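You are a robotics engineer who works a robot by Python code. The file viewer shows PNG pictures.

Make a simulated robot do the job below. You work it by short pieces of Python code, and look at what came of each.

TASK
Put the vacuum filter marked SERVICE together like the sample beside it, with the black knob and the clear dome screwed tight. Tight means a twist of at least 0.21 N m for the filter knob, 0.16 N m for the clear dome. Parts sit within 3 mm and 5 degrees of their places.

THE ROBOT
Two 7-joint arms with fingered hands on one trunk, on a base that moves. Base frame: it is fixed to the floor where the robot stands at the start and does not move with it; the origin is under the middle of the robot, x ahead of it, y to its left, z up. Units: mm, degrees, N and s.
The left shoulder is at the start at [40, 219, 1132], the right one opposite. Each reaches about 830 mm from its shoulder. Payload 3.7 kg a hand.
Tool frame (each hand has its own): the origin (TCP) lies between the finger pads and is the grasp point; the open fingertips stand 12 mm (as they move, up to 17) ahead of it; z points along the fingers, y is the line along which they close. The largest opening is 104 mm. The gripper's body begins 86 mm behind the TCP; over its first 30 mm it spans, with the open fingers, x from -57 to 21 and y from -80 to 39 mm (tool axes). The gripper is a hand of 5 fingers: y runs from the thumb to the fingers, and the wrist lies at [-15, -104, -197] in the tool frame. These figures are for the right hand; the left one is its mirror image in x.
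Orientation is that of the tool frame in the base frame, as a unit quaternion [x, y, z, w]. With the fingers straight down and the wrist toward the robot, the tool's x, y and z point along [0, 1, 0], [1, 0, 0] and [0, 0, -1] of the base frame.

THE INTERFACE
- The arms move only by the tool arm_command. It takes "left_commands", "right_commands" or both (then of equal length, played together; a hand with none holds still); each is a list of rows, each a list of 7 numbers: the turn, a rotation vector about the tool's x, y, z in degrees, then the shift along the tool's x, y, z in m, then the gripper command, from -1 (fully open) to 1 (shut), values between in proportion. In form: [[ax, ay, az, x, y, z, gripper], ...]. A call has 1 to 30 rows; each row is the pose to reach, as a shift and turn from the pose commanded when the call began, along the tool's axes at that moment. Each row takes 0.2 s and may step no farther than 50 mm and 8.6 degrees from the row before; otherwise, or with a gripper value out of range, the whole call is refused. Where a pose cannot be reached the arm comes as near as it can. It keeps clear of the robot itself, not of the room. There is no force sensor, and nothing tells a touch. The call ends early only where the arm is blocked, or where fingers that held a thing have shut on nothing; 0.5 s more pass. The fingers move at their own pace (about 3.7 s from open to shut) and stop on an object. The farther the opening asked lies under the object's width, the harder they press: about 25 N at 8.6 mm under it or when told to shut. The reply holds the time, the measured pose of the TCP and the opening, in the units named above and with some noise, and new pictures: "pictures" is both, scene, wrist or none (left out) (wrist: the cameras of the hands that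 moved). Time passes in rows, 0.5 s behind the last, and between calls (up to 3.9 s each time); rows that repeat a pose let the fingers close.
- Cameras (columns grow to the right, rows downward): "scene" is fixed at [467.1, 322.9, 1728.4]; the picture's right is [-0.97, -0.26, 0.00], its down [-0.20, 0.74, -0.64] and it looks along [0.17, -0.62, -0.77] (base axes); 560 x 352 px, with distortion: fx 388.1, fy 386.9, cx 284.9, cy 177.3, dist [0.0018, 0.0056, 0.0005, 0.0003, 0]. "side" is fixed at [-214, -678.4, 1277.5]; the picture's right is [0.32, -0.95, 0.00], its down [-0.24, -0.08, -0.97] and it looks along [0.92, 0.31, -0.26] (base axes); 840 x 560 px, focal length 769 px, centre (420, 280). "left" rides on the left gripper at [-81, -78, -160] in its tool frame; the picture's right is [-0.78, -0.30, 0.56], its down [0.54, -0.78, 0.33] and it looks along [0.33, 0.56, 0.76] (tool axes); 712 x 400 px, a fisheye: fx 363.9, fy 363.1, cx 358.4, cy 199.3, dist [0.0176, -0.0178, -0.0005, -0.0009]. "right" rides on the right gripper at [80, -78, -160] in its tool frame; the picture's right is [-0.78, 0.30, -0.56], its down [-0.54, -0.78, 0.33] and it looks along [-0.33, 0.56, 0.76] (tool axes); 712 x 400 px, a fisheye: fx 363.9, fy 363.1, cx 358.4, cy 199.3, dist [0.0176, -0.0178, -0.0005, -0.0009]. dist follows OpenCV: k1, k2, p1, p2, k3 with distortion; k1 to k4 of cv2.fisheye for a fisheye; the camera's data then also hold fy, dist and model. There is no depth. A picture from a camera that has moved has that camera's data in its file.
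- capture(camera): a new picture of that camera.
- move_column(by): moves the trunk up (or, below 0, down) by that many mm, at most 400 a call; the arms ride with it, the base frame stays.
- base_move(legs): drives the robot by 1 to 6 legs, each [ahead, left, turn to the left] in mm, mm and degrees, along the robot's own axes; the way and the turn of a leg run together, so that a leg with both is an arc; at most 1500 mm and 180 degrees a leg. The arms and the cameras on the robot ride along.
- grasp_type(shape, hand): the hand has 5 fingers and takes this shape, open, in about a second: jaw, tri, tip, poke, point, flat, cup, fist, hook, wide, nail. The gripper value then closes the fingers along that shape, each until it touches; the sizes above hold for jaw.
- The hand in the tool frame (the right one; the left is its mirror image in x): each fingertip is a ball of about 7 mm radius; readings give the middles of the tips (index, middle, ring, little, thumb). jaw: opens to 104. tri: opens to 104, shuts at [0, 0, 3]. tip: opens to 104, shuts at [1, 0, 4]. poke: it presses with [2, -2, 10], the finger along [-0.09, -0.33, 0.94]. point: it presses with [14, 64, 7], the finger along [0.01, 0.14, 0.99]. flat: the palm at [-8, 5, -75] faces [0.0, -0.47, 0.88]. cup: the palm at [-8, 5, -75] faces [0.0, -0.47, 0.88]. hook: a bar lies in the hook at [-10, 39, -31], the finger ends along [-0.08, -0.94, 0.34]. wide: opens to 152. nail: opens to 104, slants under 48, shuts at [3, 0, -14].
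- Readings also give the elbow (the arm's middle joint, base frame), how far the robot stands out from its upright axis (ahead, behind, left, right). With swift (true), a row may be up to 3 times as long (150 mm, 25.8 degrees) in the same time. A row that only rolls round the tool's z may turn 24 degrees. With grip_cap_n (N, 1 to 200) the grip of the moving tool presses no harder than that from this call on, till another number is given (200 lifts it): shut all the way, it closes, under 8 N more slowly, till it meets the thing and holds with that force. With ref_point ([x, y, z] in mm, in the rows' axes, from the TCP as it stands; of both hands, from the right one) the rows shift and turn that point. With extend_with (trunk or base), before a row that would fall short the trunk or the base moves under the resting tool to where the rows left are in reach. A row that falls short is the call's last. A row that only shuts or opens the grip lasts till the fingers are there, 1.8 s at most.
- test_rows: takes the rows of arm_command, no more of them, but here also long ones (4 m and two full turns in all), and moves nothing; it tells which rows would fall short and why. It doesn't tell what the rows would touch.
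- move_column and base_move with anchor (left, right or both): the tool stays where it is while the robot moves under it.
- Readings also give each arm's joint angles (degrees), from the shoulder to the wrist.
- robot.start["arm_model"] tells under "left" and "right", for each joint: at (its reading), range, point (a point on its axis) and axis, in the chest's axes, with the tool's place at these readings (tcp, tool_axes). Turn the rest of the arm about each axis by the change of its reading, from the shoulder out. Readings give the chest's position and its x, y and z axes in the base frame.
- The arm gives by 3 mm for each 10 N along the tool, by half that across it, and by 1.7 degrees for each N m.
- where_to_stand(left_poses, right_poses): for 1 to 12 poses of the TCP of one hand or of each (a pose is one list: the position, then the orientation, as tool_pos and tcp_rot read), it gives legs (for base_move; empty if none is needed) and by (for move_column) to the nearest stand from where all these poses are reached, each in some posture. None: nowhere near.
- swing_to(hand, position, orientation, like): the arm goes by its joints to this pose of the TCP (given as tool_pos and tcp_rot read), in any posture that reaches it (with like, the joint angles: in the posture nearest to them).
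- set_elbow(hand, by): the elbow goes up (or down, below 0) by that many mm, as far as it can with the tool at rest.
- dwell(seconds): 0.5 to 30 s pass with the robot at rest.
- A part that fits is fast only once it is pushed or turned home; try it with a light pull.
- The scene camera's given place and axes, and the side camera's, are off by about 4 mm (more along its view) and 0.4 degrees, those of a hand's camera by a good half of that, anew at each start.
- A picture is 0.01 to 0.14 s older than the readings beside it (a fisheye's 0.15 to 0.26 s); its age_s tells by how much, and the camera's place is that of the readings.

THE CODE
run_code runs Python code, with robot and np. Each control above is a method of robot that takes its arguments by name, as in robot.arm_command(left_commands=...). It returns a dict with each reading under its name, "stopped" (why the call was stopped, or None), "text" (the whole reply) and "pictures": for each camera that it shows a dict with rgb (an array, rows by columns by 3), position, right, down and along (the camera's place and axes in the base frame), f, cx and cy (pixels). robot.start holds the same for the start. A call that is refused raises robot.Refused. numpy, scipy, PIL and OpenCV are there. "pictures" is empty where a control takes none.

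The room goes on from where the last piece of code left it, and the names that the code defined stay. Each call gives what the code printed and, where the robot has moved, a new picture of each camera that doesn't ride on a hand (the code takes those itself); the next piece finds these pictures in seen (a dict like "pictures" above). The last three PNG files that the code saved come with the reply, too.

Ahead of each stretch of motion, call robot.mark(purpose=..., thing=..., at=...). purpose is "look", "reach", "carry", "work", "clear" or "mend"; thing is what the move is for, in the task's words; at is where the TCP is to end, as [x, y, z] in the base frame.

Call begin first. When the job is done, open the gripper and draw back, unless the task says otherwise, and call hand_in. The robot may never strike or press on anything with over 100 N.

Request:
begin()

```text
The code runs in /workdir/runs/start0.
time: 0.0
left_tool_pos: [425.9, -9.2, 1242.0]
left_tcp_rot: [0.707, 0.708, 0.0, -0.001]
left_finger_gap: 103.7
left_shape: jaw
left_fingertips: [[-5.7, 58.0, 2.7], [10.7, 59.8, 4.1], [28.3, 60.1, 0.0], [43.2, 56.5, -18.8], [0.4, -59.0, 2.1]]
left_joint angles: [121.7, 12.0, -68.4, 87.8, 83.7, -110.2, 73.8]
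left_elbow: [303.0, 266.2, 1305.4]
right_tool_pos: [354.0, -342.1, 1203.0]
right_tcp_rot: [0.707, 0.707, 0.001, 0.0]
right_finger_gap: 103.8
right_shape: jaw
right_fingertips: [[6.4, 57.2, 3.4], [-11.6, 59.1, 3.5], [-28.2, 59.0, 0.7], [-43.5, 57.1, -19.6], [0.3, -57.8, 2.4]]
right_joint angles: [8.1, 112.7, 34.4, 113.8, -70.6, 85.2, -144.9]
right_elbow: [34.1, -505.9, 1265.4]
trunk travel left (down, up): [-369.0, 103.0]
robot x, y, heading: [1.0, -1.6, -0.2]
stands out: [503.0, 363.0, 334.0, 586.0]
chest position: [1.2, -2.4, 1130.8]
chest axes: [[1.0, 0.0, -0.001], [0.0, 1.0, 0.0017], [0.001, -0.0017, 1.0]]
at 0 s; pictures: scene, side
```

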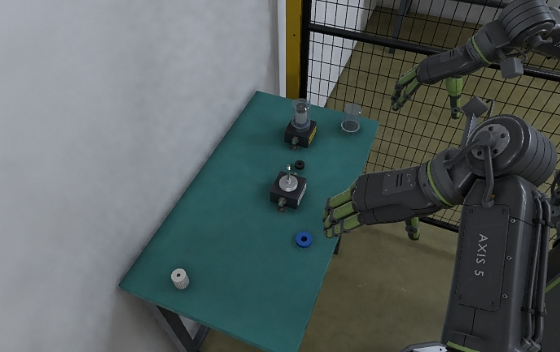

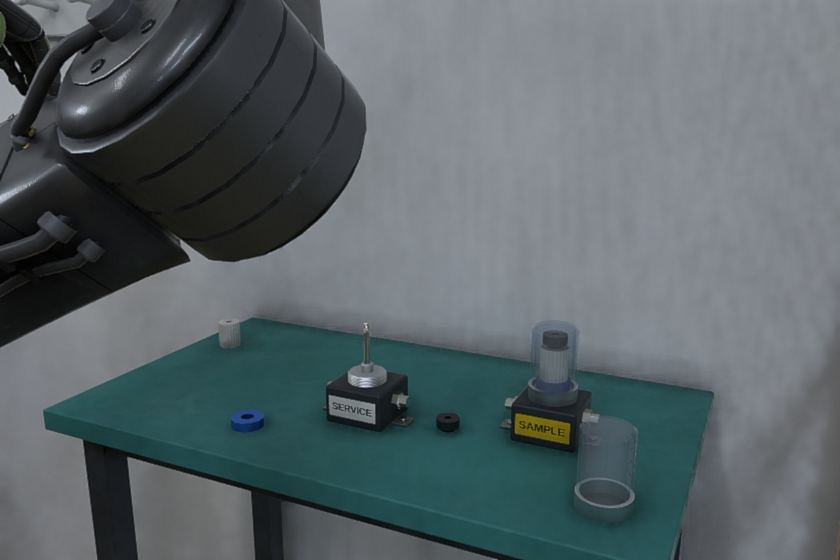

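```python
import numpy as np, cv2, json
from PIL import Image
s=robot.start
print({k:(v if k not in('pictures','text') else '...') for k,v in s.items()})
for c in ['scene','side','left','right']:
    r=robot.capture(camera=c)
    p=r['pictures'][c]
    print(c,{k:v for k,v in p.items() if k!='rgb'})
    Image.fromarray(p['rgb']).save(f'{c}0.png')
    globals()['P_'+c]=p
```

```text
{'stopped': None, 'text': '...', 'time': 0.0, 'left_tool_pos': [425.9, -9.2, 1242.0], 'left_tcp_rot': [0.707, 0.708, 0.0, -0.001], 'left_finger_gap': 103.7, 'left_shape': 'jaw', 'left_fingertips': [[-5.7, 58.0, 2.7], [10.7, 59.8, 4.1], [28.3, 60.1, 0.0], [43.2, 56.5, -18.8], [0.4, -59.0, 2.1]], 'left_joint angles': [121.7, 12.0, -68.4, 87.8, 83.7, -110.2, 73.8], 'left_elbow': [303.0, 266.2, 1305.4], 'right_tool_pos': [354.0, -342.1, 1203.0], 'right_tcp_rot': [0.707, 0.707, 0.001, 0.0], 'right_finger_gap': 103.8, 'right_shape': 'jaw', 'right_fingertips': [[6.4, 57.2, 3.4], [-11.6, 59.1, 3.5], [-28.2, 59.0, 0.7], [-43.5, 57.1, -19.6], [0.3, -57.8, 2.4]], 'right_joint angles': [8.1, 112.7, 34.4, 113.8, -70.6, 85.2, -144.9], 'right_elbow': [34.1, -505.9, 1265.4], 'trunk travel left (down, up)': [-369.0, 103.0], 'robot x, y, heading': [1.0, -1.6, -0.2], 'stands out': [503.0, 363.0, 334.0, 586.0], 'chest position': [1.2, -2.4, 1130.8], 'chest axes': [[1.0, 0.0, -0.001], [0.0, 1.0, 0.0017], [0.001, -0.0017, 1.0]], 'pictures': '...', 'arm_model': {'left': {'at': [121.68, 11.97, -68.38, 87.77, 83.67, -110.17, 73.8], 'range': [[-66.0, 170.0], [-23.0, 147.0], [-147.0, 147.0], [2.0, 144.0], [-164.0, 164.0], [-115.0, 115.0], [-172.0, 172.0]], 'point': [[38.9, 152.6, 0.4], [38.9, 221.1, 0.2], [118.1, 240.9, 49.2], [302.2, 269.0, 171.7], [319.1, 189.5, 222.5], [319.7, 10.4, 309.3], [352.8, 10.3, 265.4]], 'axis':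 [[0.0, -1.0, 0.0017], [-0.526, 0.0015, 0.8505], [-0.832, -0.2083, -0.5142], [0.554, -0.3617, -0.7499], [-0.0027, 0.8999, -0.4361], [-0.7664, -0.282, -0.5772], [-0.6021, 0.0019, 0.7984]], 'slides': [False, False, False, False, False, False, False], 'tcp': [424.2, -5.2, 112.1], 'tool_axes': [[-0.0013, 1.0, -0.0034], [1.0, 0.0013, 0.0003], [0.0003, -0.0034, -1.0]]}, 'right': {'at': [8.09, 112.66, 34.39, 113.81, -70.62, 85.22, -144.94], 'range': [[-66.0, 170.0], [-23.0, 147.0], [-147.0, 147.0], [2.0, 144.0], [-164.0, 164.0], [-115.0, 115.0], [-172.0, 172.0]], 'point': [[38.9, -148.7, 0.9], [38.9, -217.2, 1.0], [33.7, -304.9, 37.4], [36.5, -505.3, 135.1], [107.2, -466.8, 187.0], [247.0, -352.8, 271.4], [280.1, -353.0, 227.5]], 'axis': [[0.0, -1.0, 0.0017], [-0.9899, -0.0002, -0.1417], [-0.0546, -0.9221, 0.383], [-0.667, 0.3191, 0.6733], [0.7019, 0.5723, 0.424], [-0.4572, 0.8185, -0.3479], [0.6028, -0.0024, -0.7979]], 'slides': [False, False, False, False, False, False, False], 'tcp': [351.7, -338.4, 74.3], 'tool_axes': [[0.0014, 1.0, -0.002], [1.0, -0.0014, 0.0013], [0.0013, -0.002, -1.0]]}}}
scene {'position': array([ 467.1,  322.9, 1728.4]), 'right': array([-0.966 , -0.2586,  0.    ]), 'down': array([-0.1985,  0.7412, -0.6413]), 'along': array([ 0.1659, -0.6194, -0.7673]), 'f': 388.1, 'cx': 284.9, 'cy': 177.3, 'fy': 386.9, 'dist': array([0.0018, 0.0056, 0.0005, 0.0003, 0.    ]), 'model': 'radial', 'age_s': 0.044}
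side {'position': array([-214. , -678.4, 1277.5]), 'right': array([ 0.321 , -0.9471,  0.    ]), 'down': array([-0.2428, -0.0823, -0.9666]), 'along': array([ 0.9154,  0.3103, -0.2564]), 'f': 769.3, 'cx': 420.0, 'cy': 280.0, 'age_s': 0.047}
left {'position': array([ 346.7,  -88.6, 1402.6]), 'right': array([-0.2956, -0.7767, -0.5562]), 'down': array([-0.7785,  0.5333, -0.331 ]), 'along': array([ 0.5538,  0.3352, -0.7622]), 'f': 363.9, 'cx': 358.4, 'cy': 199.3, 'fy': 363.1, 'dist': array([ 0.0176, -0.0178, -0.0005, -0.0009]), 'model': 'fisheye', 'age_s': 0.178}
right {'position': array([ 275.8, -261.3, 1362.5]), 'right': array([ 0.2944, -0.778 ,  0.5551]), 'down': array([-0.7778, -0.5325, -0.334 ]), 'along': array([ 0.5554, -0.3335, -0.7618]), 'f': 363.9, 'cx': 358.4, 'cy': 199.3, 'fy': 363.1, 'dist': array([ 0.0176, -0.0178, -0.0005, -0.0009]), 'model': 'fisheye', 'age_s': 0.196}
at 0 s; pictures: side0.png, left0.png, right0.png
```

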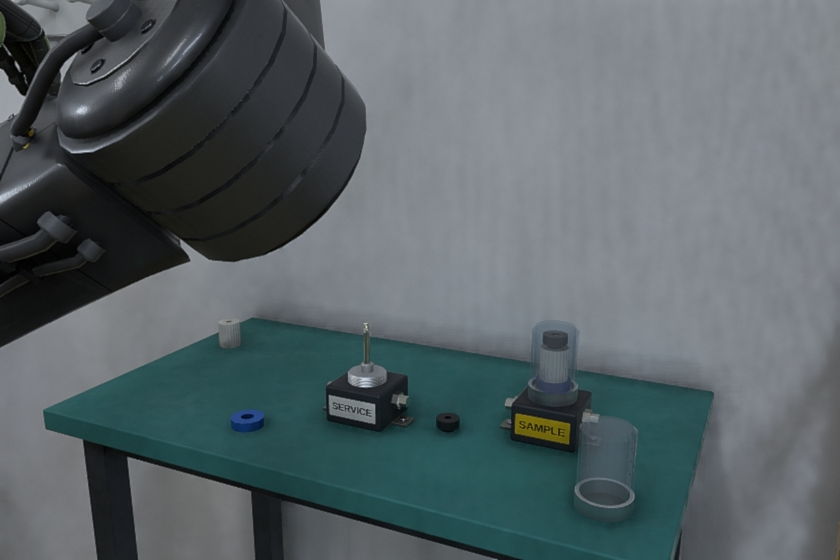

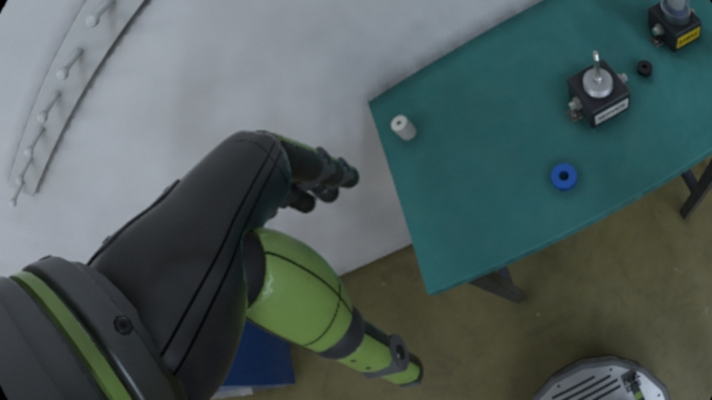

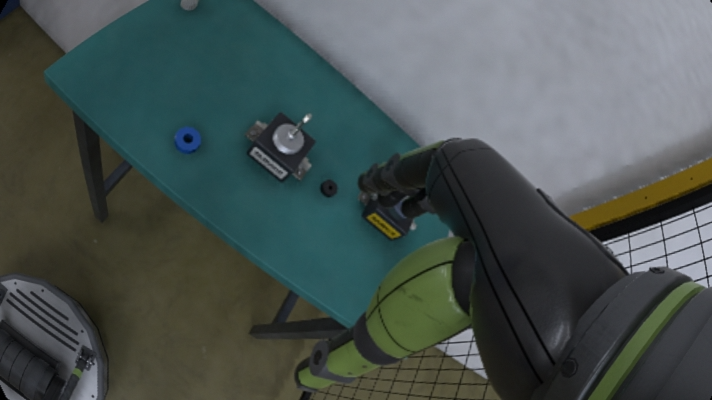

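```python
from scipy.spatial.transform import Rotation as Rot
def cap(c,n=1):
    ims=[]
    for i in range(n):
        p=robot.capture(camera=c)['pictures'][c]; ims.append(p['rgb'].astype(float))
    p=dict(p); p['rgb']=np.clip(np.mean(ims,0),0,255).astype(np.uint8); return p
def KD(p):
    K=np.array([[p['f'],0,p['cx']],[0,p.get('fy',p['f']),p['cy']],[0,0,1.]]);return K,np.array(p.get('dist',np.zeros(5)),float)
def axes(p):
    R=np.array([p['right'],p['down'],p['along']],float)
    u,_,vt=np.linalg.svd(R);return u@vt
def ray(p,uv):
    K,D=KD(p);pt=np.array([[uv]],float)
    if p.get('model')=='fisheye': n=cv2.fisheye.undistortPoints(pt,K,D)[0,0]
    else: n=cv2.undistortPoints(pt,K,D)[0,0]
    d=axes(p).T@np.array([n[0],n[1],1]);return np.array(p['position'],float),d/np.linalg.norm(d)
def proj(p,X):
    X=np.atleast_2d(np.array(X,float));K,D=KD(p);c=(X-p['position'])@axes(p).T
    if p.get('model')=='fisheye': return cv2.fisheye.projectPoints(c.reshape(-1,1,3),np.zeros(3),np.zeros(3),K,D)[0][:,0]
    return cv2.projectPoints(c.reshape(-1,1,3),np.zeros(3),np.zeros(3),K,D)[0][:,0]
def tri(obs):
    A=np.zeros((3,3));b=np.zeros(3)
    for p,uv in obs:
        o,d=ray(p,uv);M=np.eye(3)-np.outer(d,d);A+=M;b+=M@o
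    X=np.linalg.solve(A,b)
    return X,[np.round(proj(p,X)[0]-uv,1) for p,uv in obs]
def onz(p,uv,z):
    o,d=ray(p,uv);return o+d*(z-o[2])/d[2]
def crop(p,box,s,name=None,grid=10,gamma=1.0,marks=None):
    x0,y0,x1,y1=box
    im=p['rgb'][y0:y1,x0:x1]
    im=(255*(im/255.)**gamma).astype(np.uint8)
    im=cv2.resize(im,None,fx=s,fy=s,interpolation=cv2.INTER_CUBIC)
    if grid:
        for x in range((x0//grid+1)*grid,x1,grid):
            X=int((x-x0+.5)*s);cv2.line(im,(X,0),(X,6),(255,255,0),1)
            if x%(2*grid)==0: cv2.putText(im,str(x),(X-12,18),0,.38,(255,255,0),1)
        for y in range((y0//grid+1)*grid,y1,grid):
            Y=int((y-y0+.5)*s);cv2.line(im,(0,Y),(6,Y),(255,255,0),1)
            if y%(2*grid)==0: cv2.putText(im,str(y),(8,Y+4),0,.38,(255,255,0),1)
    if marks is not None:
        for m in marks:
            for u,v in np.atleast_2d(m):
                if abs(u)<1e4 and abs(v)<1e4: cv2.circle(im,(int((u-x0+.5)*s),int((v-y0+.5)*s)),1,(255,0,0),-1)
    if name: Image.fromarray(im).save(name)
    return im
S0=cap('side',12);C0=cap('scene',12);L0=cap('left',8);R0=cap('right',8)
crop(S0,(490,305,660,535),5,'a.png',gamma=.75)
crop(S0,(205,305,475,445),4,'b.png',gamma=.75)
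crop(C0,(255,85,385,260),6,'c.png',gamma=.75);
```

```text
at 0 s; pictures: a.png, b.png, c.png
```

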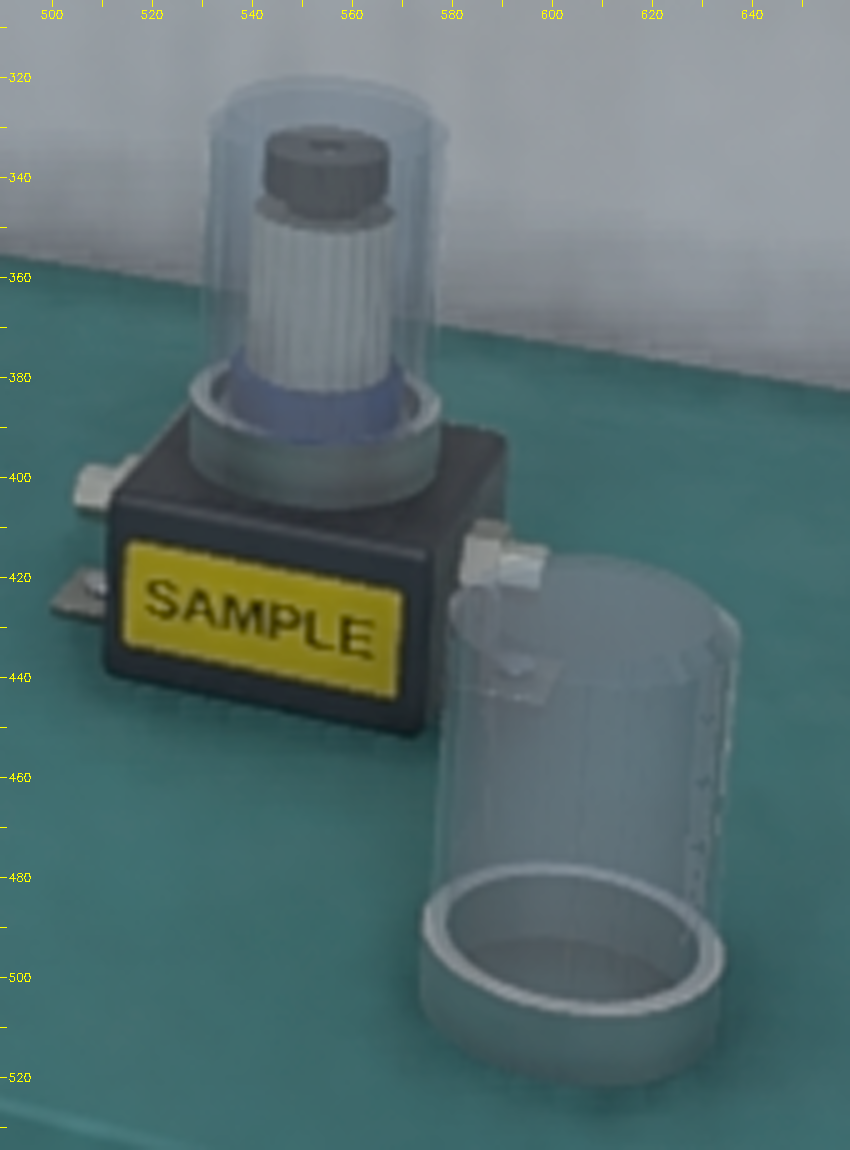

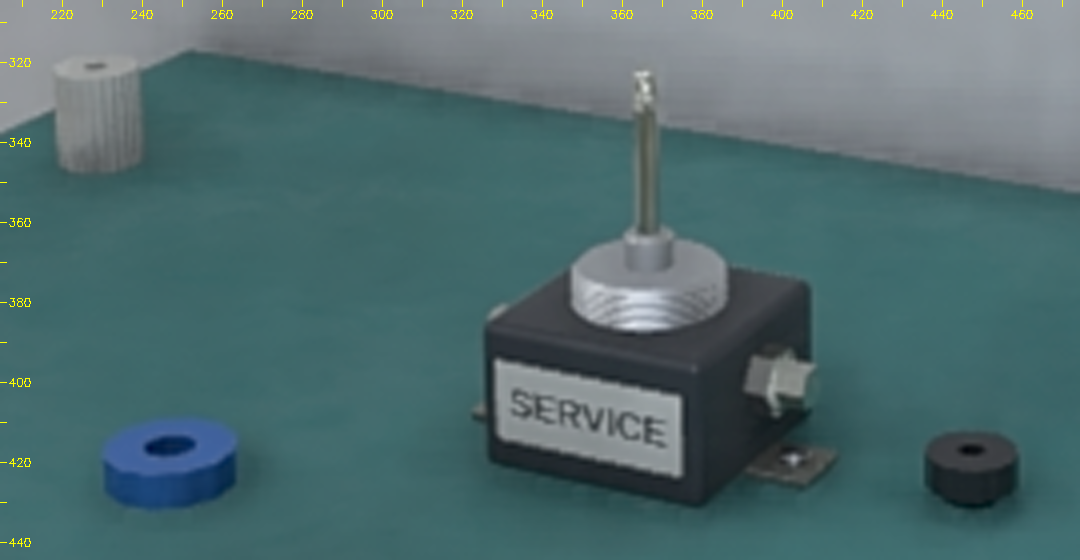

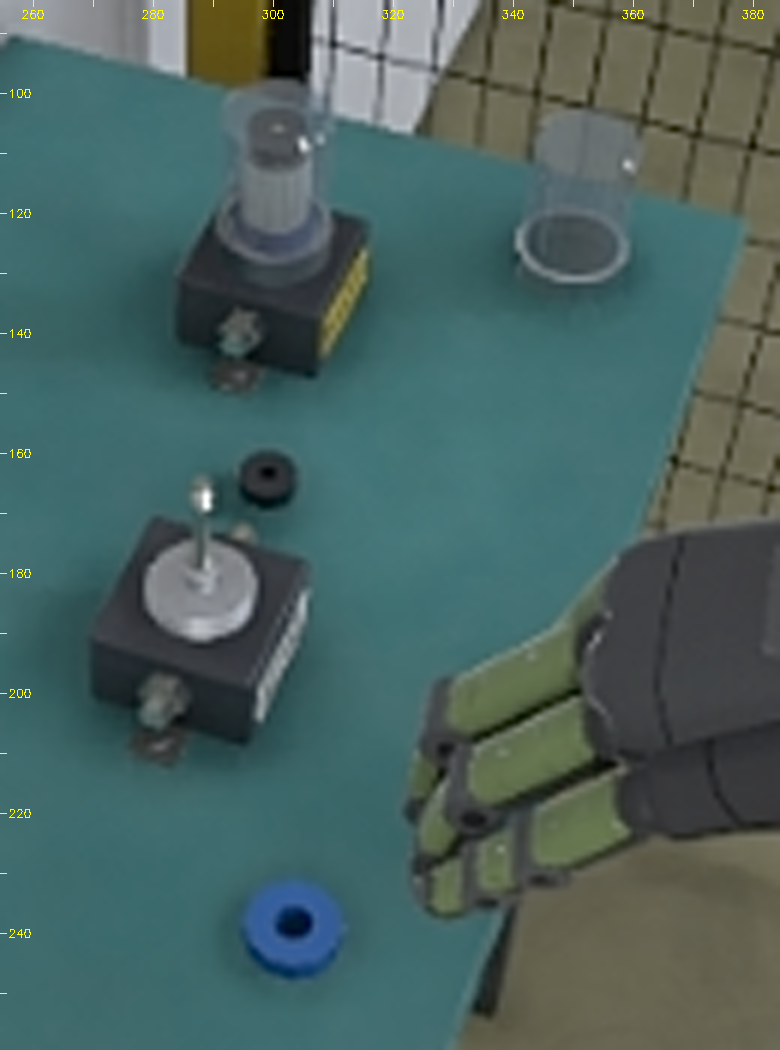

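```python
crop(L0,(535,0,712,200),6,'a.png',gamma=.75)
crop(R0,(165,100,425,250),5,'b.png',gamma=.75)
a=crop(L0,(380,105,430,155),10,gamma=.75,grid=5);b=crop(C0,(155,255,205,305),10,gamma=.75,grid=5);c=crop(S0,(205,310,255,360),10,gamma=.75,grid=5)
Image.fromarray(np.hstack([a,b,c])).save('c.png')
```

```text
at 0 s; pictures: a.png, b.png, c.png
```

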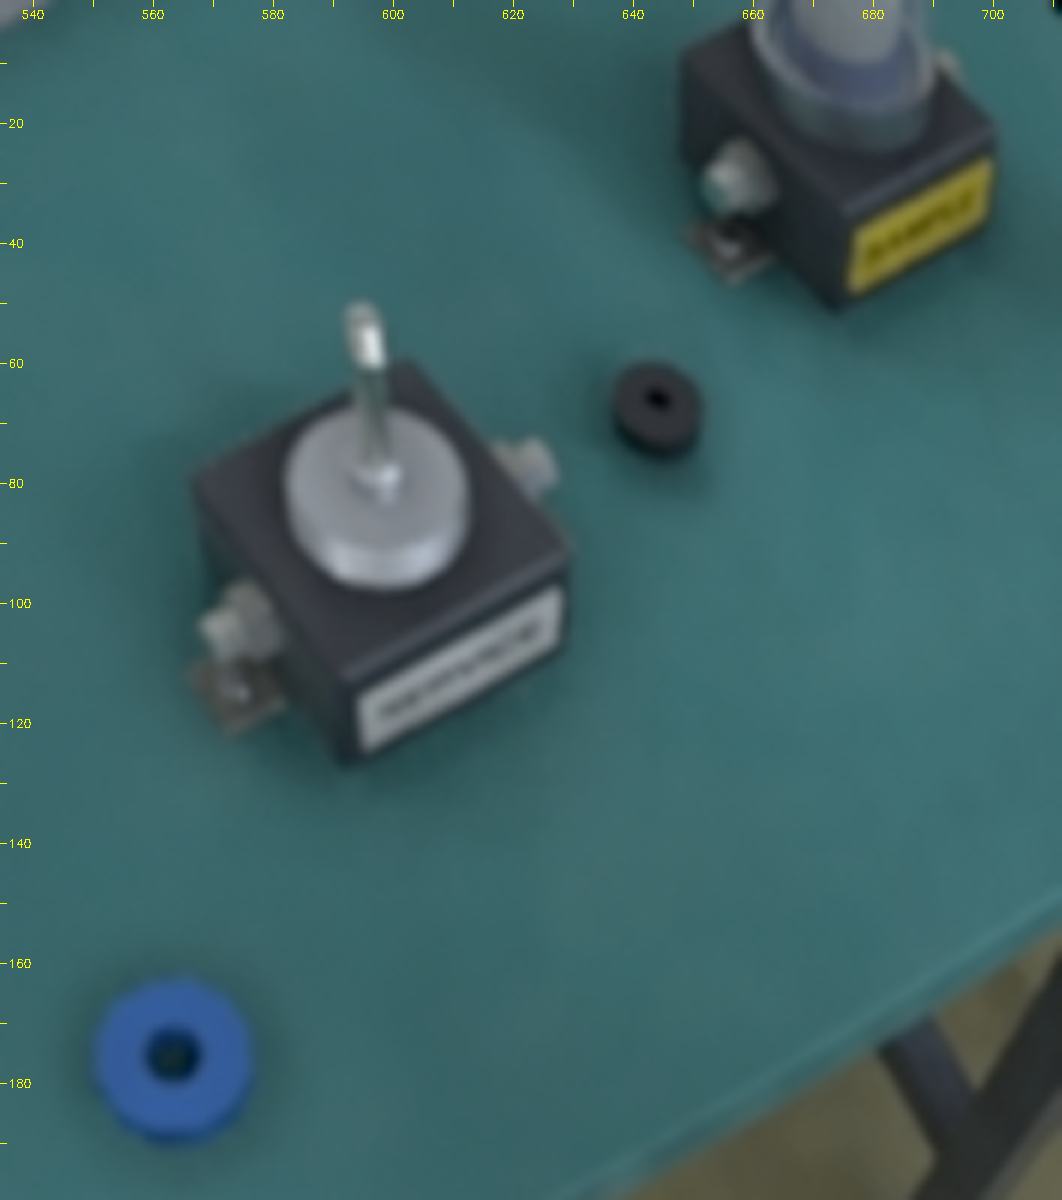

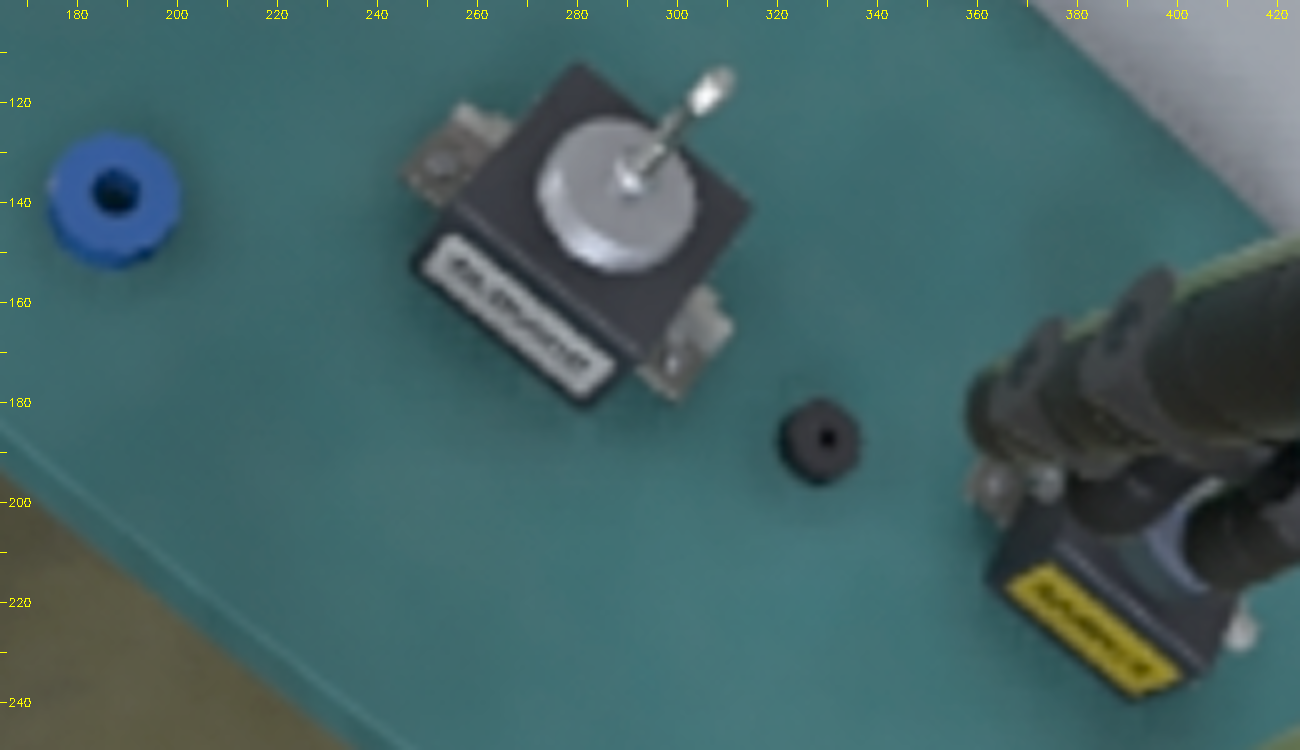

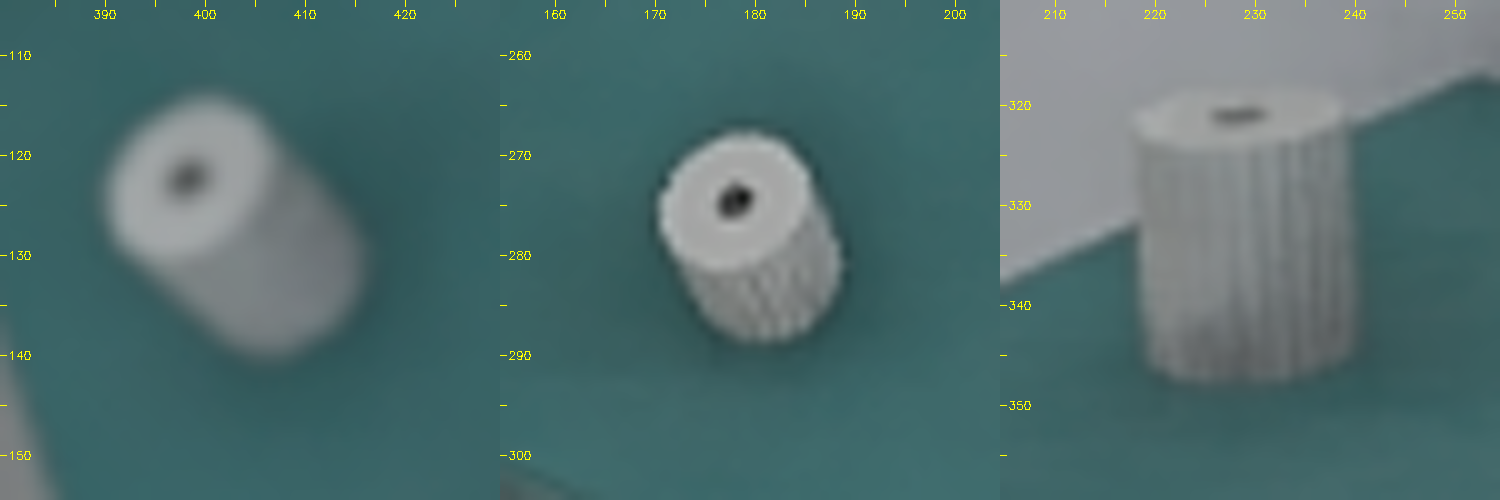

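```python
def px(box0,s,X,Y): return (box0[0]+X/s-.5, box0[1]+Y/s-.5)
sB=lambda X,Y:px((205,305),4,X,Y); sA=lambda X,Y:px((490,305),5,X,Y); cC=lambda X,Y:px((255,85),6,X,Y); lA=lambda X,Y:px((535,0),6,X,Y); rB=lambda X,Y:px((165,100),5,X,Y)
OBS={
'ring':dict(S=sB(170,445),C=cC(294,921),L=lA(173,1055),R=rB(116,192)),
'knob':dict(S=sB(971,450),C=cC(268.5,473),L=lA(658,399),R=rB(828,438)),
'elem':dict(S=(228.4,321.1),C=(178,274.6),L=(398.3,122.3)),
'stud':dict(S=sB(644,73),C=cC(202,483),L=lA(361,315),R=rB(721,79)),
'lTL':dict(S=sB(495,359),L=lA(357,701),R=rB(450,233)),
'lTR':dict(S=sB(682,395),L=lA(561,586),R=rB(616,366)),
'lBR':dict(S=sB(682,478),L=lA(559,642),R=rB(585,398)),
'lBL':dict(S=sB(497,437),L=lA(364,754),R=rB(420,267)),
'sTL':dict(S=sA(126,541),L=lA(851,234),R=rB(1046,563)),
'sTR':dict(S=sA(402,591),L=lA(994,156),R=rB(1183,678)),
'sBR':dict(S=sA(397,698),L=lA(988,216),R=rB(1138,697)),
'sBL':dict(S=sA(124,645),L=lA(849,295),R=rB(1005,585)),
'sknob':dict(S=sA(327,147),C=cC(279,128)),
}
cams=dict(S=S0,C=C0,L=L0,R=R0)
for k,o in OBS.items():
    X,e=tri([(cams[c],uv) for c,uv in o.items()]);print(k,X.round(1),dict(zip(o,e)))
# table corners
def tile(items,s=10,h=20):
    return np.hstack([crop(p,(u-h,v-h,u+h,v+h),s,grid=5,gamma=.8) for p,(u,v) in items])
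Image.fromarray(np.vstack([tile([(S0,(46,410)),(C0,(298,331)),(L0,(430,292)),(R0,(46,72))],8),tile([(S0,(252,318)),(C0,(120,286)),(L0,(370,102)),(S0,(712,393))],8),tile([(C0,(257,92)),(C0,(378,121)),(R0,(190,20)),(R0,(190,20))],8)])).save('a.png')
```

```text
ring [ 554.8 -184.9  867.5] {'S': array([-3.4, -0.6]), 'C': array([-0.3,  1.2]), 'L': array([1.1, 0. ]), 'R': array([3.6, 0.3])}
knob [ 625.3 -426.3  870.8] {'S': array([-2.4, -0.6]), 'C': array([-0.5,  1.6]), 'L': array([0.7, 0.5]), 'R': array([4. , 0.7])}
elem [811.2  -1.2 894. ] {'S': array([-1. , -0.4]), 'C': array([-0.6,  0.4]), 'L': array([ 1.3, -0.5])}
stud [ 631.  -316.9  980.3] {'S': array([-2.4, -0.9]), 'C': array([-0.5,  1.8]), 'L': array([1.1, 0.6]), 'R': array([4.5, 0.6])}
lTL [ 597.1 -277.6  889.1] {'S': array([-3.1,  1.5]), 'L': array([-0. ,  0.5]), 'R': array([ 3.2, -0.5])}
lTR [ 589.  -344.6  890.3] {'S': array([-2.9,  1.3]), 'L': array([-0.5,  0.8]), 'R': array([3.4, 0.1])}
lBR [ 588.8 -344.8  863.4] {'S': array([-2.4,  0.8]), 'L': array([-0.7,  0.8]), 'R': array([3. , 0.3])}
lBL [ 596.3 -277.4  863.3] {'S': array([-3.4,  1.2]), 'L': array([-0.6,  0.5]), 'R': array([3.5, 0.3])}
sTL [ 621.6 -511.2  887.8] {'S': array([-2.5,  1.5]), 'L': array([-0.6,  1.1]), 'R': array([3.3, 0.1])}
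sTR [ 611.4 -578.2  890.2] {'S': array([-2.2,  1.2]), 'L': array([-0.8,  1.4]), 'R': array([3.3, 0.4])}
sBR [ 610.8 -578.5  863.9] {'S': array([-2.1,  0.9]), 'L': array([-1. ,  1.3]), 'R': array([3.2, 0.6])}
sBL [ 620.8 -511.7  861.7] {'S': array([-2.5,  1.2]), 'L': array([-1. ,  0.9]), 'R': array([3.1, 0.6])}
sknob [ 652.4 -553.8  984.8] {'S': array([ 0.9, -1.1]), 'C': array([0.1, 0.6])}
at 0 s; pictures: a.png
```

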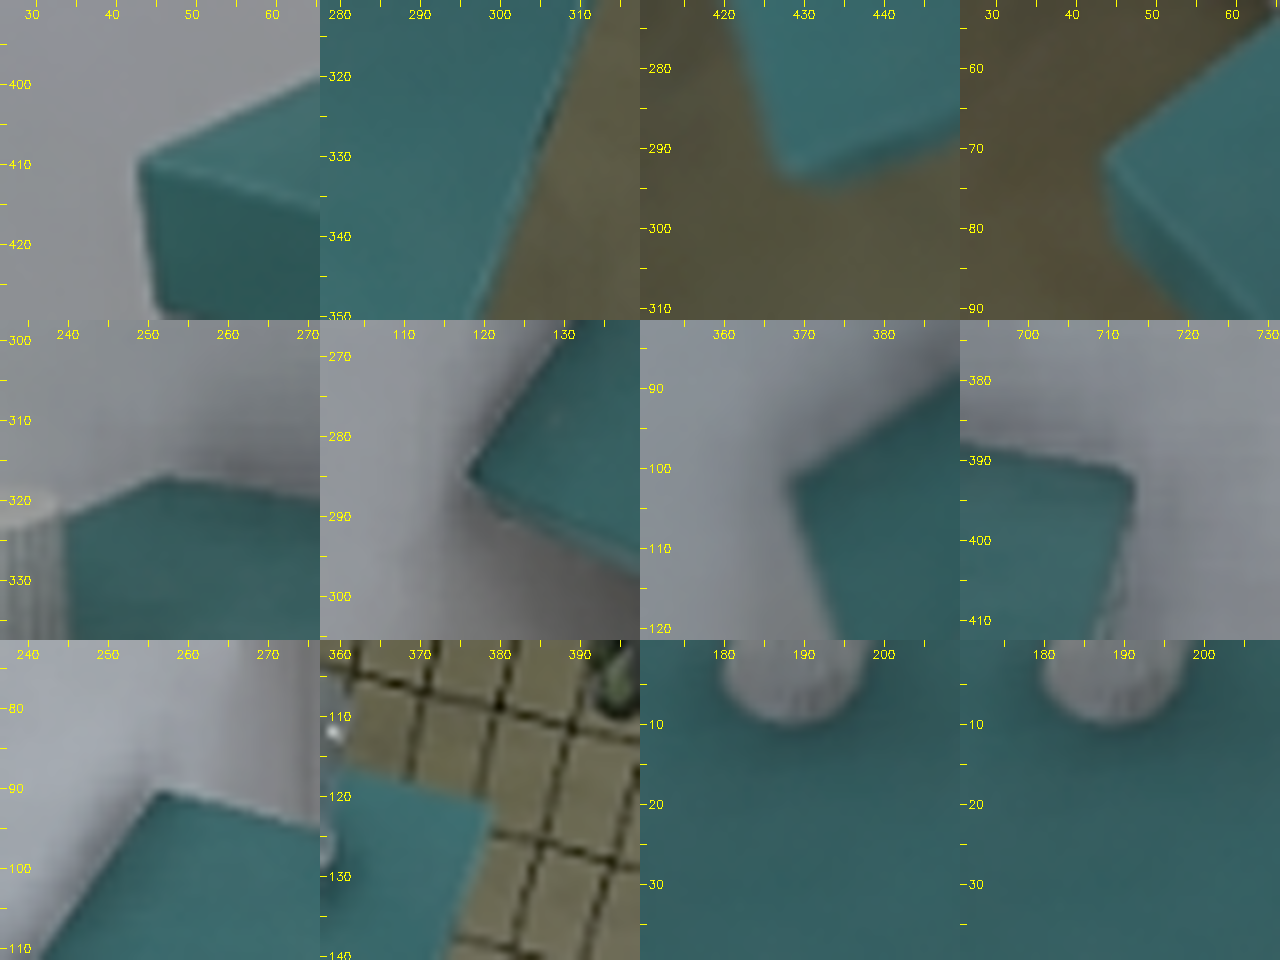

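```python
from scipy.optimize import least_squares
OBS['tNL']=dict(S=(43.0,409.4),L=(427.6,293.0),R=(43.3,70.6))
OBS['tFL']=dict(S=(251.8,316.8),C=(117.6,284.9),L=(367.6,101.8))
OBS['tFR']=dict(S=(714,391.5),C=(256.2,90.0))
def adj(p,x):
    q=dict(p);A=axes(p)
    A2=Rot.from_rotvec(np.radians(x[3:6])).as_matrix()@A
    q['right'],q['down'],q['along']=A2; q['position']=p['position']+A.T@x[:3];return q
names=list(OBS);cn=list(cams)
X0=np.array([tri([(cams[c],uv) for c,uv in OBS[k].items()])[0] for k in names])
SIG=dict(S=[3,3,5,.3,.3,.3],C=[3,3,5,.3,.3,.3],L=[2,2,3,.2,.2,.2],R=[2,2,3,.2,.2,.2])
def res(v):
    cs={c:adj(cams[c],v[6*i:6*i+6]) for i,c in enumerate(cn)};X=dict(zip(names,v[24:].reshape(-1,3)));r=[]
    for k in names:
        for c,uv in OBS[k].items(): r+=list((proj(cs[c],X[k])[0]-uv)/(.8 if k[0]=='t' else .35))
    for i,c in enumerate(cn): r+=list(v[6*i:6*i+6]/SIG[c])
    for a,b in [('tNL','tFL'),('tFL','tFR'),('lTL','lTR'),('lTL','sTL'),('lTR','sTR'),('lBL','lBR'),('lBL','sBL'),('lBR','sBR')]: r.append((X[a][2]-X[b][2])/.3)
    return np.array(r)
sol=least_squares(res,np.r_[np.zeros(24),X0.ravel()]);v=sol.x
print(sol.cost,v[:24].reshape(4,6).round(2))
cov=np.linalg.inv(sol.jac.T@sol.jac);sd=np.sqrt(np.diag(cov))
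XP=dict(zip(names,v[24:].reshape(-1,3)))
for i,k in enumerate(names): print(k,XP[k].round(1),sd[24+3*i:27+3*i].round(1))
ADJ={c:v[6*i:6*i+6].copy() for i,c in enumerate(cn)}
Sa,Ca,La,Ra=[adj(cams[c],ADJ[c]) for c in 'SCLR']
zt=XP['tNL'][2]
print('tNR',onz(Ca,(379,120.8),zt))
print('dome ring top',tri([(Sa,sA(573,939)),(Ca,cC(573,246))]))
print('dome top',tri([(Sa,sA(594,620)),(Ca,cC(590,145))]))
print('boss top',tri([(Sa,sB(649,265)),(Ca,cC(201,583)),(La,lA(377,487)),(Ra,rB(622,186))]))
print('sample dome ring top',tri([(Sa,sA(315,403)),(Ca,cC(274,226))]))
# base outline & legs
for p,uv in [(Ra,(107,370)),(Ra,(85,315)),(Ra,(40,283)),(La,(600,357)),(La,(560,368)),(La,(650,372))]: print('base',onz(p,uv,200).round(),onz(p,uv,300).round())
for p,uv in [(Ra,(101,220)),(Ra,(252,333)),(La,(522,298)),(La,(684,215))]: print('leg',onz(p,uv,0).round())
```

```text
22.377377557632137 [[-2.52  0.21 -2.8  -0.02  0.13  0.09]
 [-0.8   1.97  1.21  0.26  0.15  0.02]
 [ 1.21  0.11  1.23  0.15  0.14  0.03]
 [ 1.87 -0.73 -1.57  0.03 -0.3  -0.01]]
ring [ 556.6 -182.4  864.5] [2.4 1.6 3.2]
knob [ 627.4 -424.4  868.5] [2.7 2.1 3.2]
elem [811.3   3.8 892.4] [3.6 2.1 3.5]
stud [ 632.7 -314.5  978.5] [2.5 1.8 2.8]
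lTL [ 596.4 -276.5  890.4] [2.5 1.7 3.1]
lTR [ 589.  -343.4  890.8] [2.5 1.8 3.1]
lBR [ 588.6 -343.6  864.1] [2.5 1.8 3.2]
lBL [ 596.2 -276.3  863.9] [2.5 1.7 3.2]
sTL [ 620.6 -509.7  890.1] [2.7 2.3 3.1]
sTR [ 611.7 -576.9  890.9] [2.7 2.6 3.1]
sBR [ 611.3 -577.3  864.2] [2.7 2.6 3.2]
sBL [ 620.  -510.4  863.6] [2.7 2.4 3.2]
sknob [ 655.4 -548.1  981.9] [3.1 2.5 2.8]
tNL [511.2  99.3 851.4] [2.6 2.6 3.7]
tFL [955.7  49.4 851.4] [4.7 2.6 3.7]
tFR [ 864.  -742.9  851.4] [5.  3.8 3.7]
tNR [ 419.36427048 -692.63631587  851.39004509]
dome ring top (array([ 508.25823106, -627.2681974 ,  867.79330181]), [array([-0.2,  0.2]), array([-0. , -0.1])])
dome top (array([ 508.47530057, -626.99387712,  938.50156932]), [array([-0.3,  0.3]), array([-0. , -0.1])])
boss top (array([ 632.22829213, -313.90393078,  912.80680489]), [array([-0.6,  0.7]), array([ 0.1, -0.1]), array([-0.2, -0.4]), array([ 0.3, -0.1])])
sample dome ring top (array([ 655.90338327, -548.21159106,  916.4970001 ]), [array([ 0., -0.]), array([0., 0.])])
base [ 126. -231.  200.] [ 139. -234.  300.]
base [ 237. -102.  200.] [ 240. -115.  300.]
base [237.  70. 200.] [240.  42. 300.]
base [ 239. -109.  200.] [ 248. -107.  300.]
base [270.  17. 200.] [276.   8. 300.]
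base [ 110. -231.  200.] [ 130. -219.  300.]
leg [553.  49.   0.]
leg [ 476. -651.    0.]
leg [562.  52.   0.]
leg [ 480. -653.    0.]
at 0 s; pictures: none, as the robot has not moved
```

```python
def circ(c,r,z,n=48):
    t=np.linspace(0,2*np.pi,n,endpoint=False);return np.c_[c[0]+r*np.cos(t),c[1]+r*np.sin(t),np.full(n,z)]
st=(632.5,-314.4)
M=[circ(st,23,913.5),circ(st,23,900),circ(st,7.3,924,20),circ(st,3.2,978.5,10),circ(st,3.2,966,10),circ(XP['ring'],20,864.5),circ(XP['ring'],20,852),circ(XP['ring'],8,864.5,20),
circ(XP['knob'],13.5,868.5),circ(XP['knob'],13.5,857),circ(XP['knob'],9,851.4),circ(XP['knob'],3.5,868.5,10),circ(XP['elem'],16.5,892.4),circ(XP['elem'],16.5,851.4),circ(XP['elem'],4.2,892.4,12),
circ((508.4,-627.1),29.5,867.8),circ((508.4,-627.1),29.5,851.4),circ((508.4,-627.1),24.5,867.8),circ((508.4,-627.1),27,938.5),
circ((655.7,-548.2),13.5,981.9),circ((655.7,-548.2),16.5,966),circ((655.7,-548.2),20,925.5),circ((655.7,-548.2),27,987),circ((655.7,-548.2),29.5,900)]
mk=[proj(Sa,m) for m in M]
a=crop(Sa,(335,315,400,395),10,gamma=.75,marks=mk);b=np.vstack([crop(Sa,(225,400,270,440),10,gamma=.75,marks=mk),crop(Sa,(425,400,470,440),10,gamma=.6,marks=mk)]);c=np.vstack([crop(Sa,(208,312,253,352),10,gamma=.75,marks=mk),crop(Sa,(425,400,470,440),10,gamma=.5)])
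Image.fromarray(np.hstack([a,b,c])).save('a.png')
crop(Sa,(510,310,650,530),6,'b.png',gamma=.75,marks=mk);
```

```text
at 0 s; pictures: a.png, b.png
```

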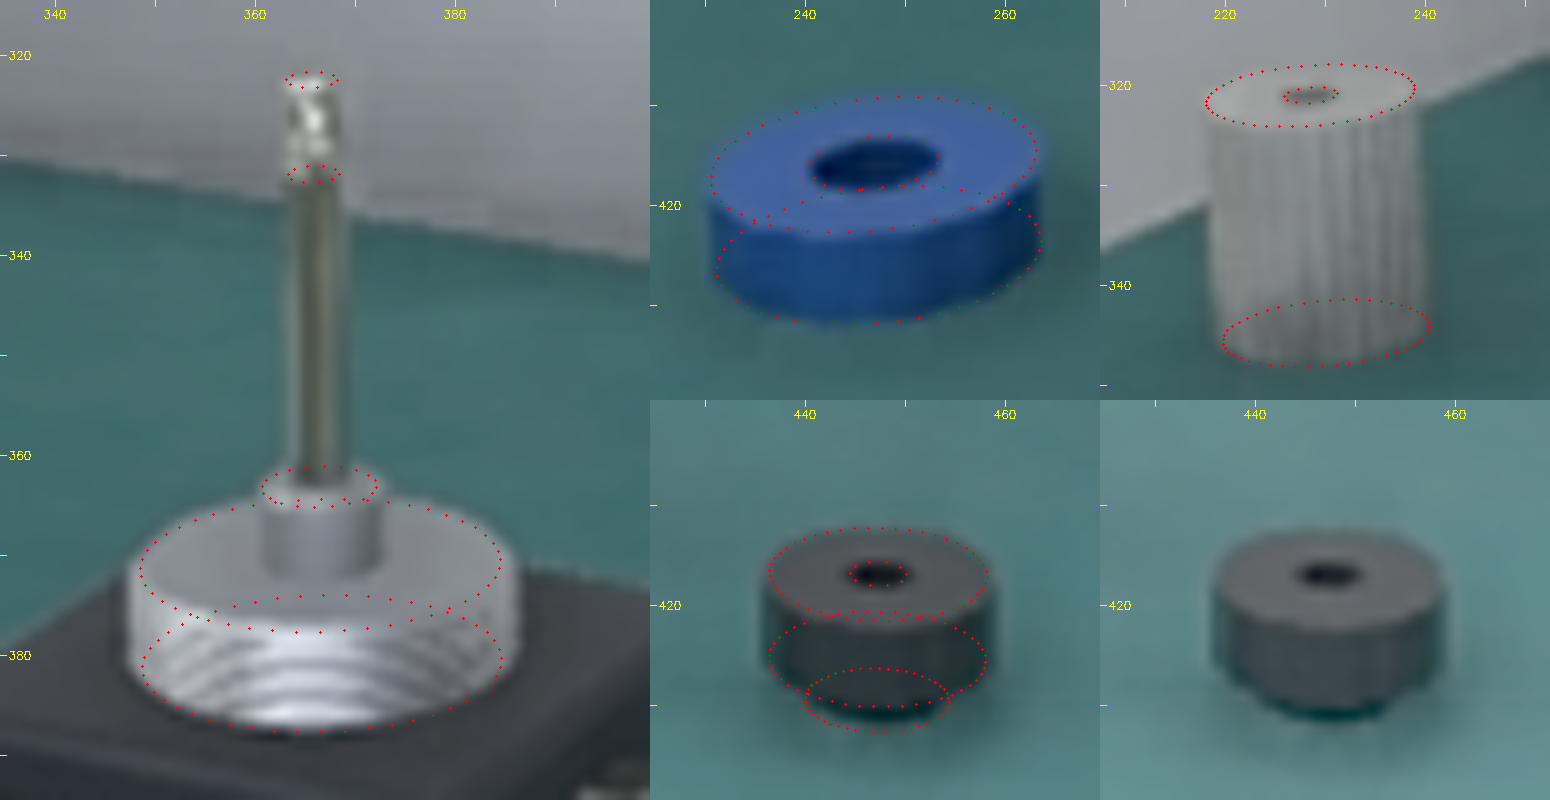

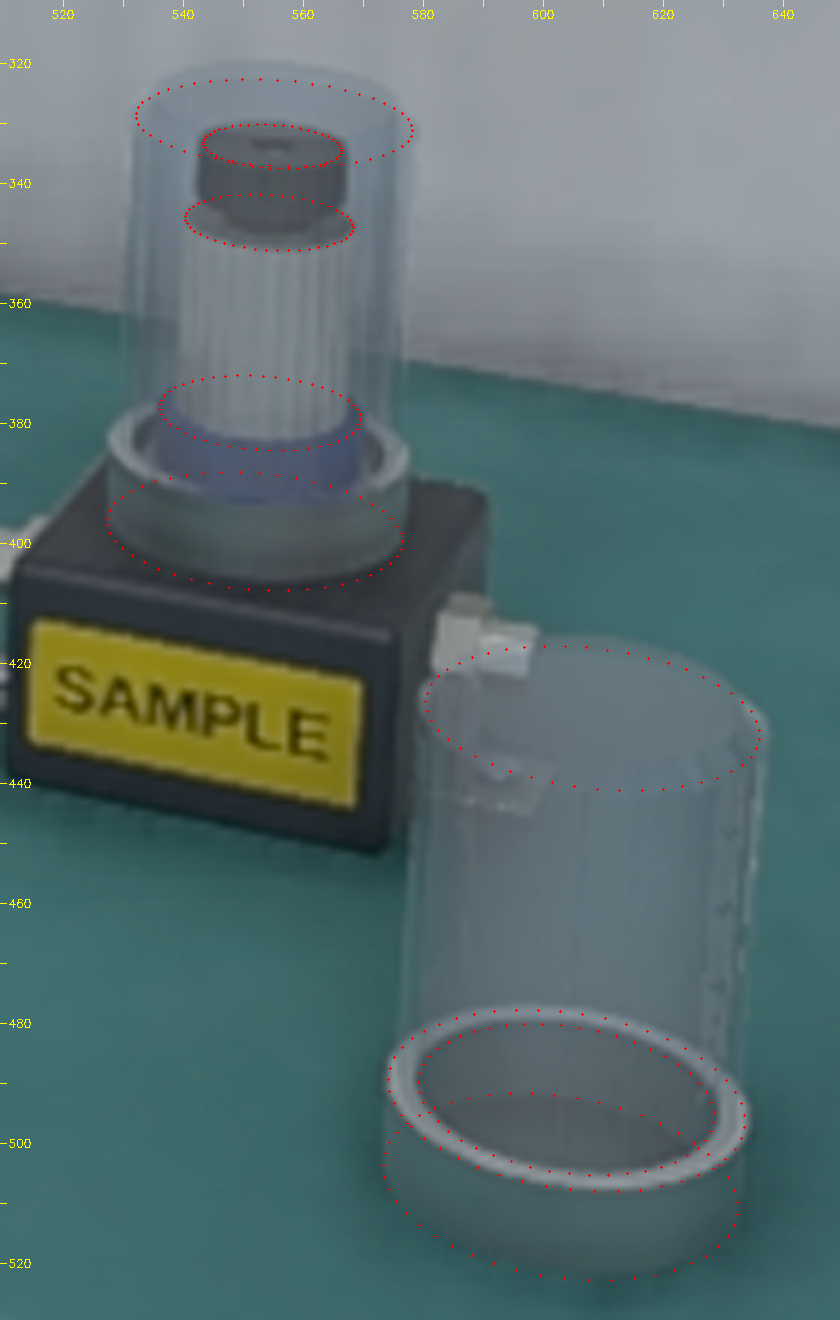

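```python
RD=Rot.from_quat([2**-.5,2**-.5,0,0])
def Ry(yaw): return Rot.from_euler('z',yaw,degrees=True)*RD
def state():
    return robot.capture(camera='scene')
r=state();print(r['text'])
CMD={h:[np.array(s[h+'_tool_pos'],float),Rot.from_quat(s[h+'_tcp_rot']),-1.] for h in('left','right')}
def row(h,p,R,g):
    p0,R0_,_=CMD[h]
    return list(np.degrees((R0_.inv()*R).as_rotvec()))+list(R0_.inv().apply(np.array(p)-p0)/1000)+[float(g)]
rows=[row('right',(633-150,-314+100,990),Ry(y),-1) for y in range(0,200,20)]
t=robot.test_rows(right_commands=rows);print(t)
rows=[row('right',(633-150,-314+100,990),Ry(-y),-1) for y in range(0,200,20)]
t=robot.test_rows(right_commands=rows);print(t)
pose=lambda p,y:list(p)+list(Ry(y).as_quat())
print(robot.where_to_stand(left_poses=[pose((811,4,890),-15),pose((633,-314,960),-45),pose((633,-314,1030),-45)],right_poses=[pose((557,-182,868),20),pose((627,-424,872),0),pose((508,-627,930),0),pose((633,-314,985),90),pose((633,-314,985),-60),pose((633,-314,1090),30)]))
```

```text
taken
{'stopped': None, 'text': 'right hand would fall short: row 4, 5, 6, 7, 8, 9, 10 (row 4: joint 1, 7 at its end (1 is at the shoulder); short by 1.0 mm and 19.0 degrees; another posture of the arm reaches the last pose; with extend_with the robot looks for a place from which the rows are in reach)\nright fingertips at the last pose, as now bent (base frame): [[424.0, -220.0, 988.0], [423.0, -203.0, 987.0], [423.0, -185.0, 991.0], [425.0, -170.0, 1010.0], [541.0, -214.0, 989.0]]', 'right hand would fall short': 'row 4, 5, 6, 7, 8, 9, 10 (row 4: joint 1, 7 at its end (1 is at the shoulder); short by 1.0 mm and 19.0 degrees; another posture of the arm reaches the last pose; with extend_with the robot looks for a place from which the rows are in reach)', 'right fingertips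 at the last pose, as now bent (base frame)': [[424.0, -220.0, 988.0], [423.0, -203.0, 987.0], [423.0, -185.0, 991.0], [425.0, -170.0, 1010.0], [541.0, -214.0, 989.0]], 'pictures': {}}
{'stopped': None, 'text': 'right hand would fall short: row 5, 6, 7, 8, 9, 10 (row 5: joint 1, 2 at its end (1 is at the shoulder); short by 1.0 mm and 10.0 degrees; another posture of the arm reaches the last pose; with extend_with the robot looks for a place from which the rows are in reach)\nright fingertips at the last pose, as now bent (base frame): [[424.0, -220.0, 988.0], [423.0, -203.0, 987.0], [423.0, -185.0, 991.0], [425.0, -170.0, 1010.0], [541.0, -214.0, 989.0]]', 'right hand would fall short': 'row 5, 6, 7, 8, 9, 10 (row 5: joint 1, 2 at its end (1 is at the shoulder); short by 1.0 mm and 10.0 degrees; another posture of the arm reaches the last pose; with extend_with the robot looks for a place from which the rows are in reach)', 'right fingertips at the last pose, as now bent (base frame)': [[424.0, -220.0, 988.0], [423.0, -203.0, 987.0], [423.0, -185.0, 991.0], [425.0, -170.0, 1010.0], [541.0, -214.0, 989.0]], 'pictures': {}}
{'stopped': None, 'text': 'legs: [[225.0, -150.0, 0.0]]\nby: 0.0', 'legs': [[225.0, -150.0, 0.0]], 'by': 0.0, 'pictures': {}}
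at 0 s; pictures: scene, side
```

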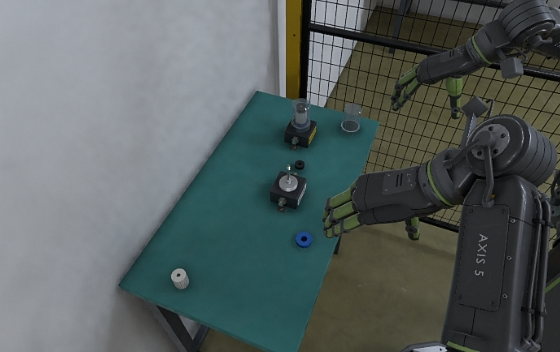

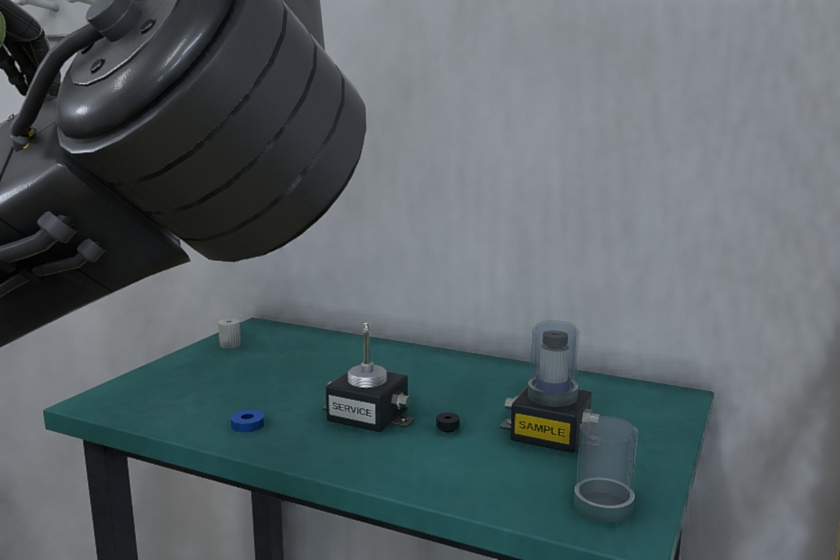

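```python
AM=s['arm_model']
def rodr(a,t):
    K=np.array([[0,-a[2],a[1]],[a[2],0,-a[0]],[-a[1],a[0],0]]);return np.eye(3)+np.sin(t)*K+(1-np.cos(t))*K@K
MM={h:dict(at=np.array(m['at']),rng=np.array(m['range']),pt=np.array(m['point']),ax=np.array([np.array(a)/np.linalg.norm(a) for a in m['axis']]),tcp=np.array(m['tcp']),T=np.array(m['tool_axes']).T) for h,m in AM.items()}
def fk(h,q):
    m=MM[h];R=np.eye(3);t=np.zeros(3);P=[];A=[]
    for i in range(7):
        P.append(R@m['pt'][i]+t);A.append(R@m['ax'][i])
        Ri=rodr(m['ax'][i],np.radians(q[i]-m['at'][i]));t=t+R@(m['pt'][i]-Ri@m['pt'][i]);R=R@Ri
    return R@m['tcp']+t,R@m['T'],np.array(P),np.array(A)
def ik(h,p,R,q0,it=40,null=1.0):
    m=MM[h];q=np.array(q0,float);lo,hi=m['rng'].T;mid=(lo+hi)/2;hw=(hi-lo)/2
    for k in range(it):
        x,T,P,A=fk(h,q);e=np.r_[(p-x)/200,Rot.from_matrix(R@T.T).as_rotvec()]
        J=np.vstack([np.cross(A,x-P).T/200,A.T]);Ji=J.T@np.linalg.inv(J@J.T+1e-3*np.eye(6))
        g=-((q-mid)/hw)**7*0.15*null*(k<it-5)
        dq=Ji@e+(np.eye(7)-Ji@J)@g;n=np.abs(dq).max();dq*=min(1,.2/max(n,1e-9))
        q=np.clip(q+np.degrees(dq),lo+2,hi-2)
    x,T,P,A=fk(h,q);err=np.linalg.norm(p-x)+200*np.linalg.norm(Rot.from_matrix(R@T.T).as_rotvec())
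    return q,err,P
def sweep(h,pc,q0,y0=0,pr=False):
    q,err,P=ik(h,pc,Ry(y0).as_matrix(),q0,60);out=[]
    if err>2: return None
    for sg in(-1,1):
        qq=q.copy();y=y0
        while abs(y-y0)<270:
            q2,err,P=ik(h,pc,Ry(y+10*sg).as_matrix(),qq,14)
            if err>2: break
            qq=q2;y+=10*sg
            if pr and y%20==0: print(y,qq.round(),P[3].round())
        out.append(y)
    return out
qR=np.array(s['right_joint angles']);qRf=qR.copy();qRf[4]+=180;qRf[5]*=-1;qRf[6]+=180
qL=np.array(s['left_joint angles'])
for dx in(140,200):
  for dy in(0,-120):
    for dz in(-60,0,90):
        pc=np.array([633-dx,-314-dy,985-1131-dz])
        print(dx,dy,dz,sweep('right',pc,qR),sweep('right',pc,qRf),sweep('left',pc,qL,-45),sweep('left',np.array([811-dx,4-dy,890-1131-dz]),qL,-10))
```

```text
140 0 -60 [-80, 20] [-80, 120] None [-60, 40]
140 0 0 [-80, 20] [-80, 100] None [-60, 40]
140 0 90 [-70, 20] [-80, 70] None [-50, 30]
140 -120 -60 [-30, 30] [-30, 110] [-105, 5] [-70, 70]
140 -120 0 [-30, 30] [-30, 100] [-105, 5] [-70, 60]
140 -120 90 [-20, 40] [-20, 60] [-105, 5] [-60, 60]
200 0 -60 [-100, 20] [-100, 160] None [-90, 70]
200 0 0 [-110, 20] [-100, 200] None [-90, 60]
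200 0 90 [-100, 60] [-100, 110] None [-90, 60]
200 -120 -60 [-40, 40] [-40, 150] [-125, 5] [-100, 100]
200 -120 0 [-40, 40] [-40, 140] [-135, 5] [-100, 100]
200 -120 90 [-30, 40] [-30, 40] [-135, 5] [-90, 90]
at 0 s; pictures: none, as the robot has not moved
```

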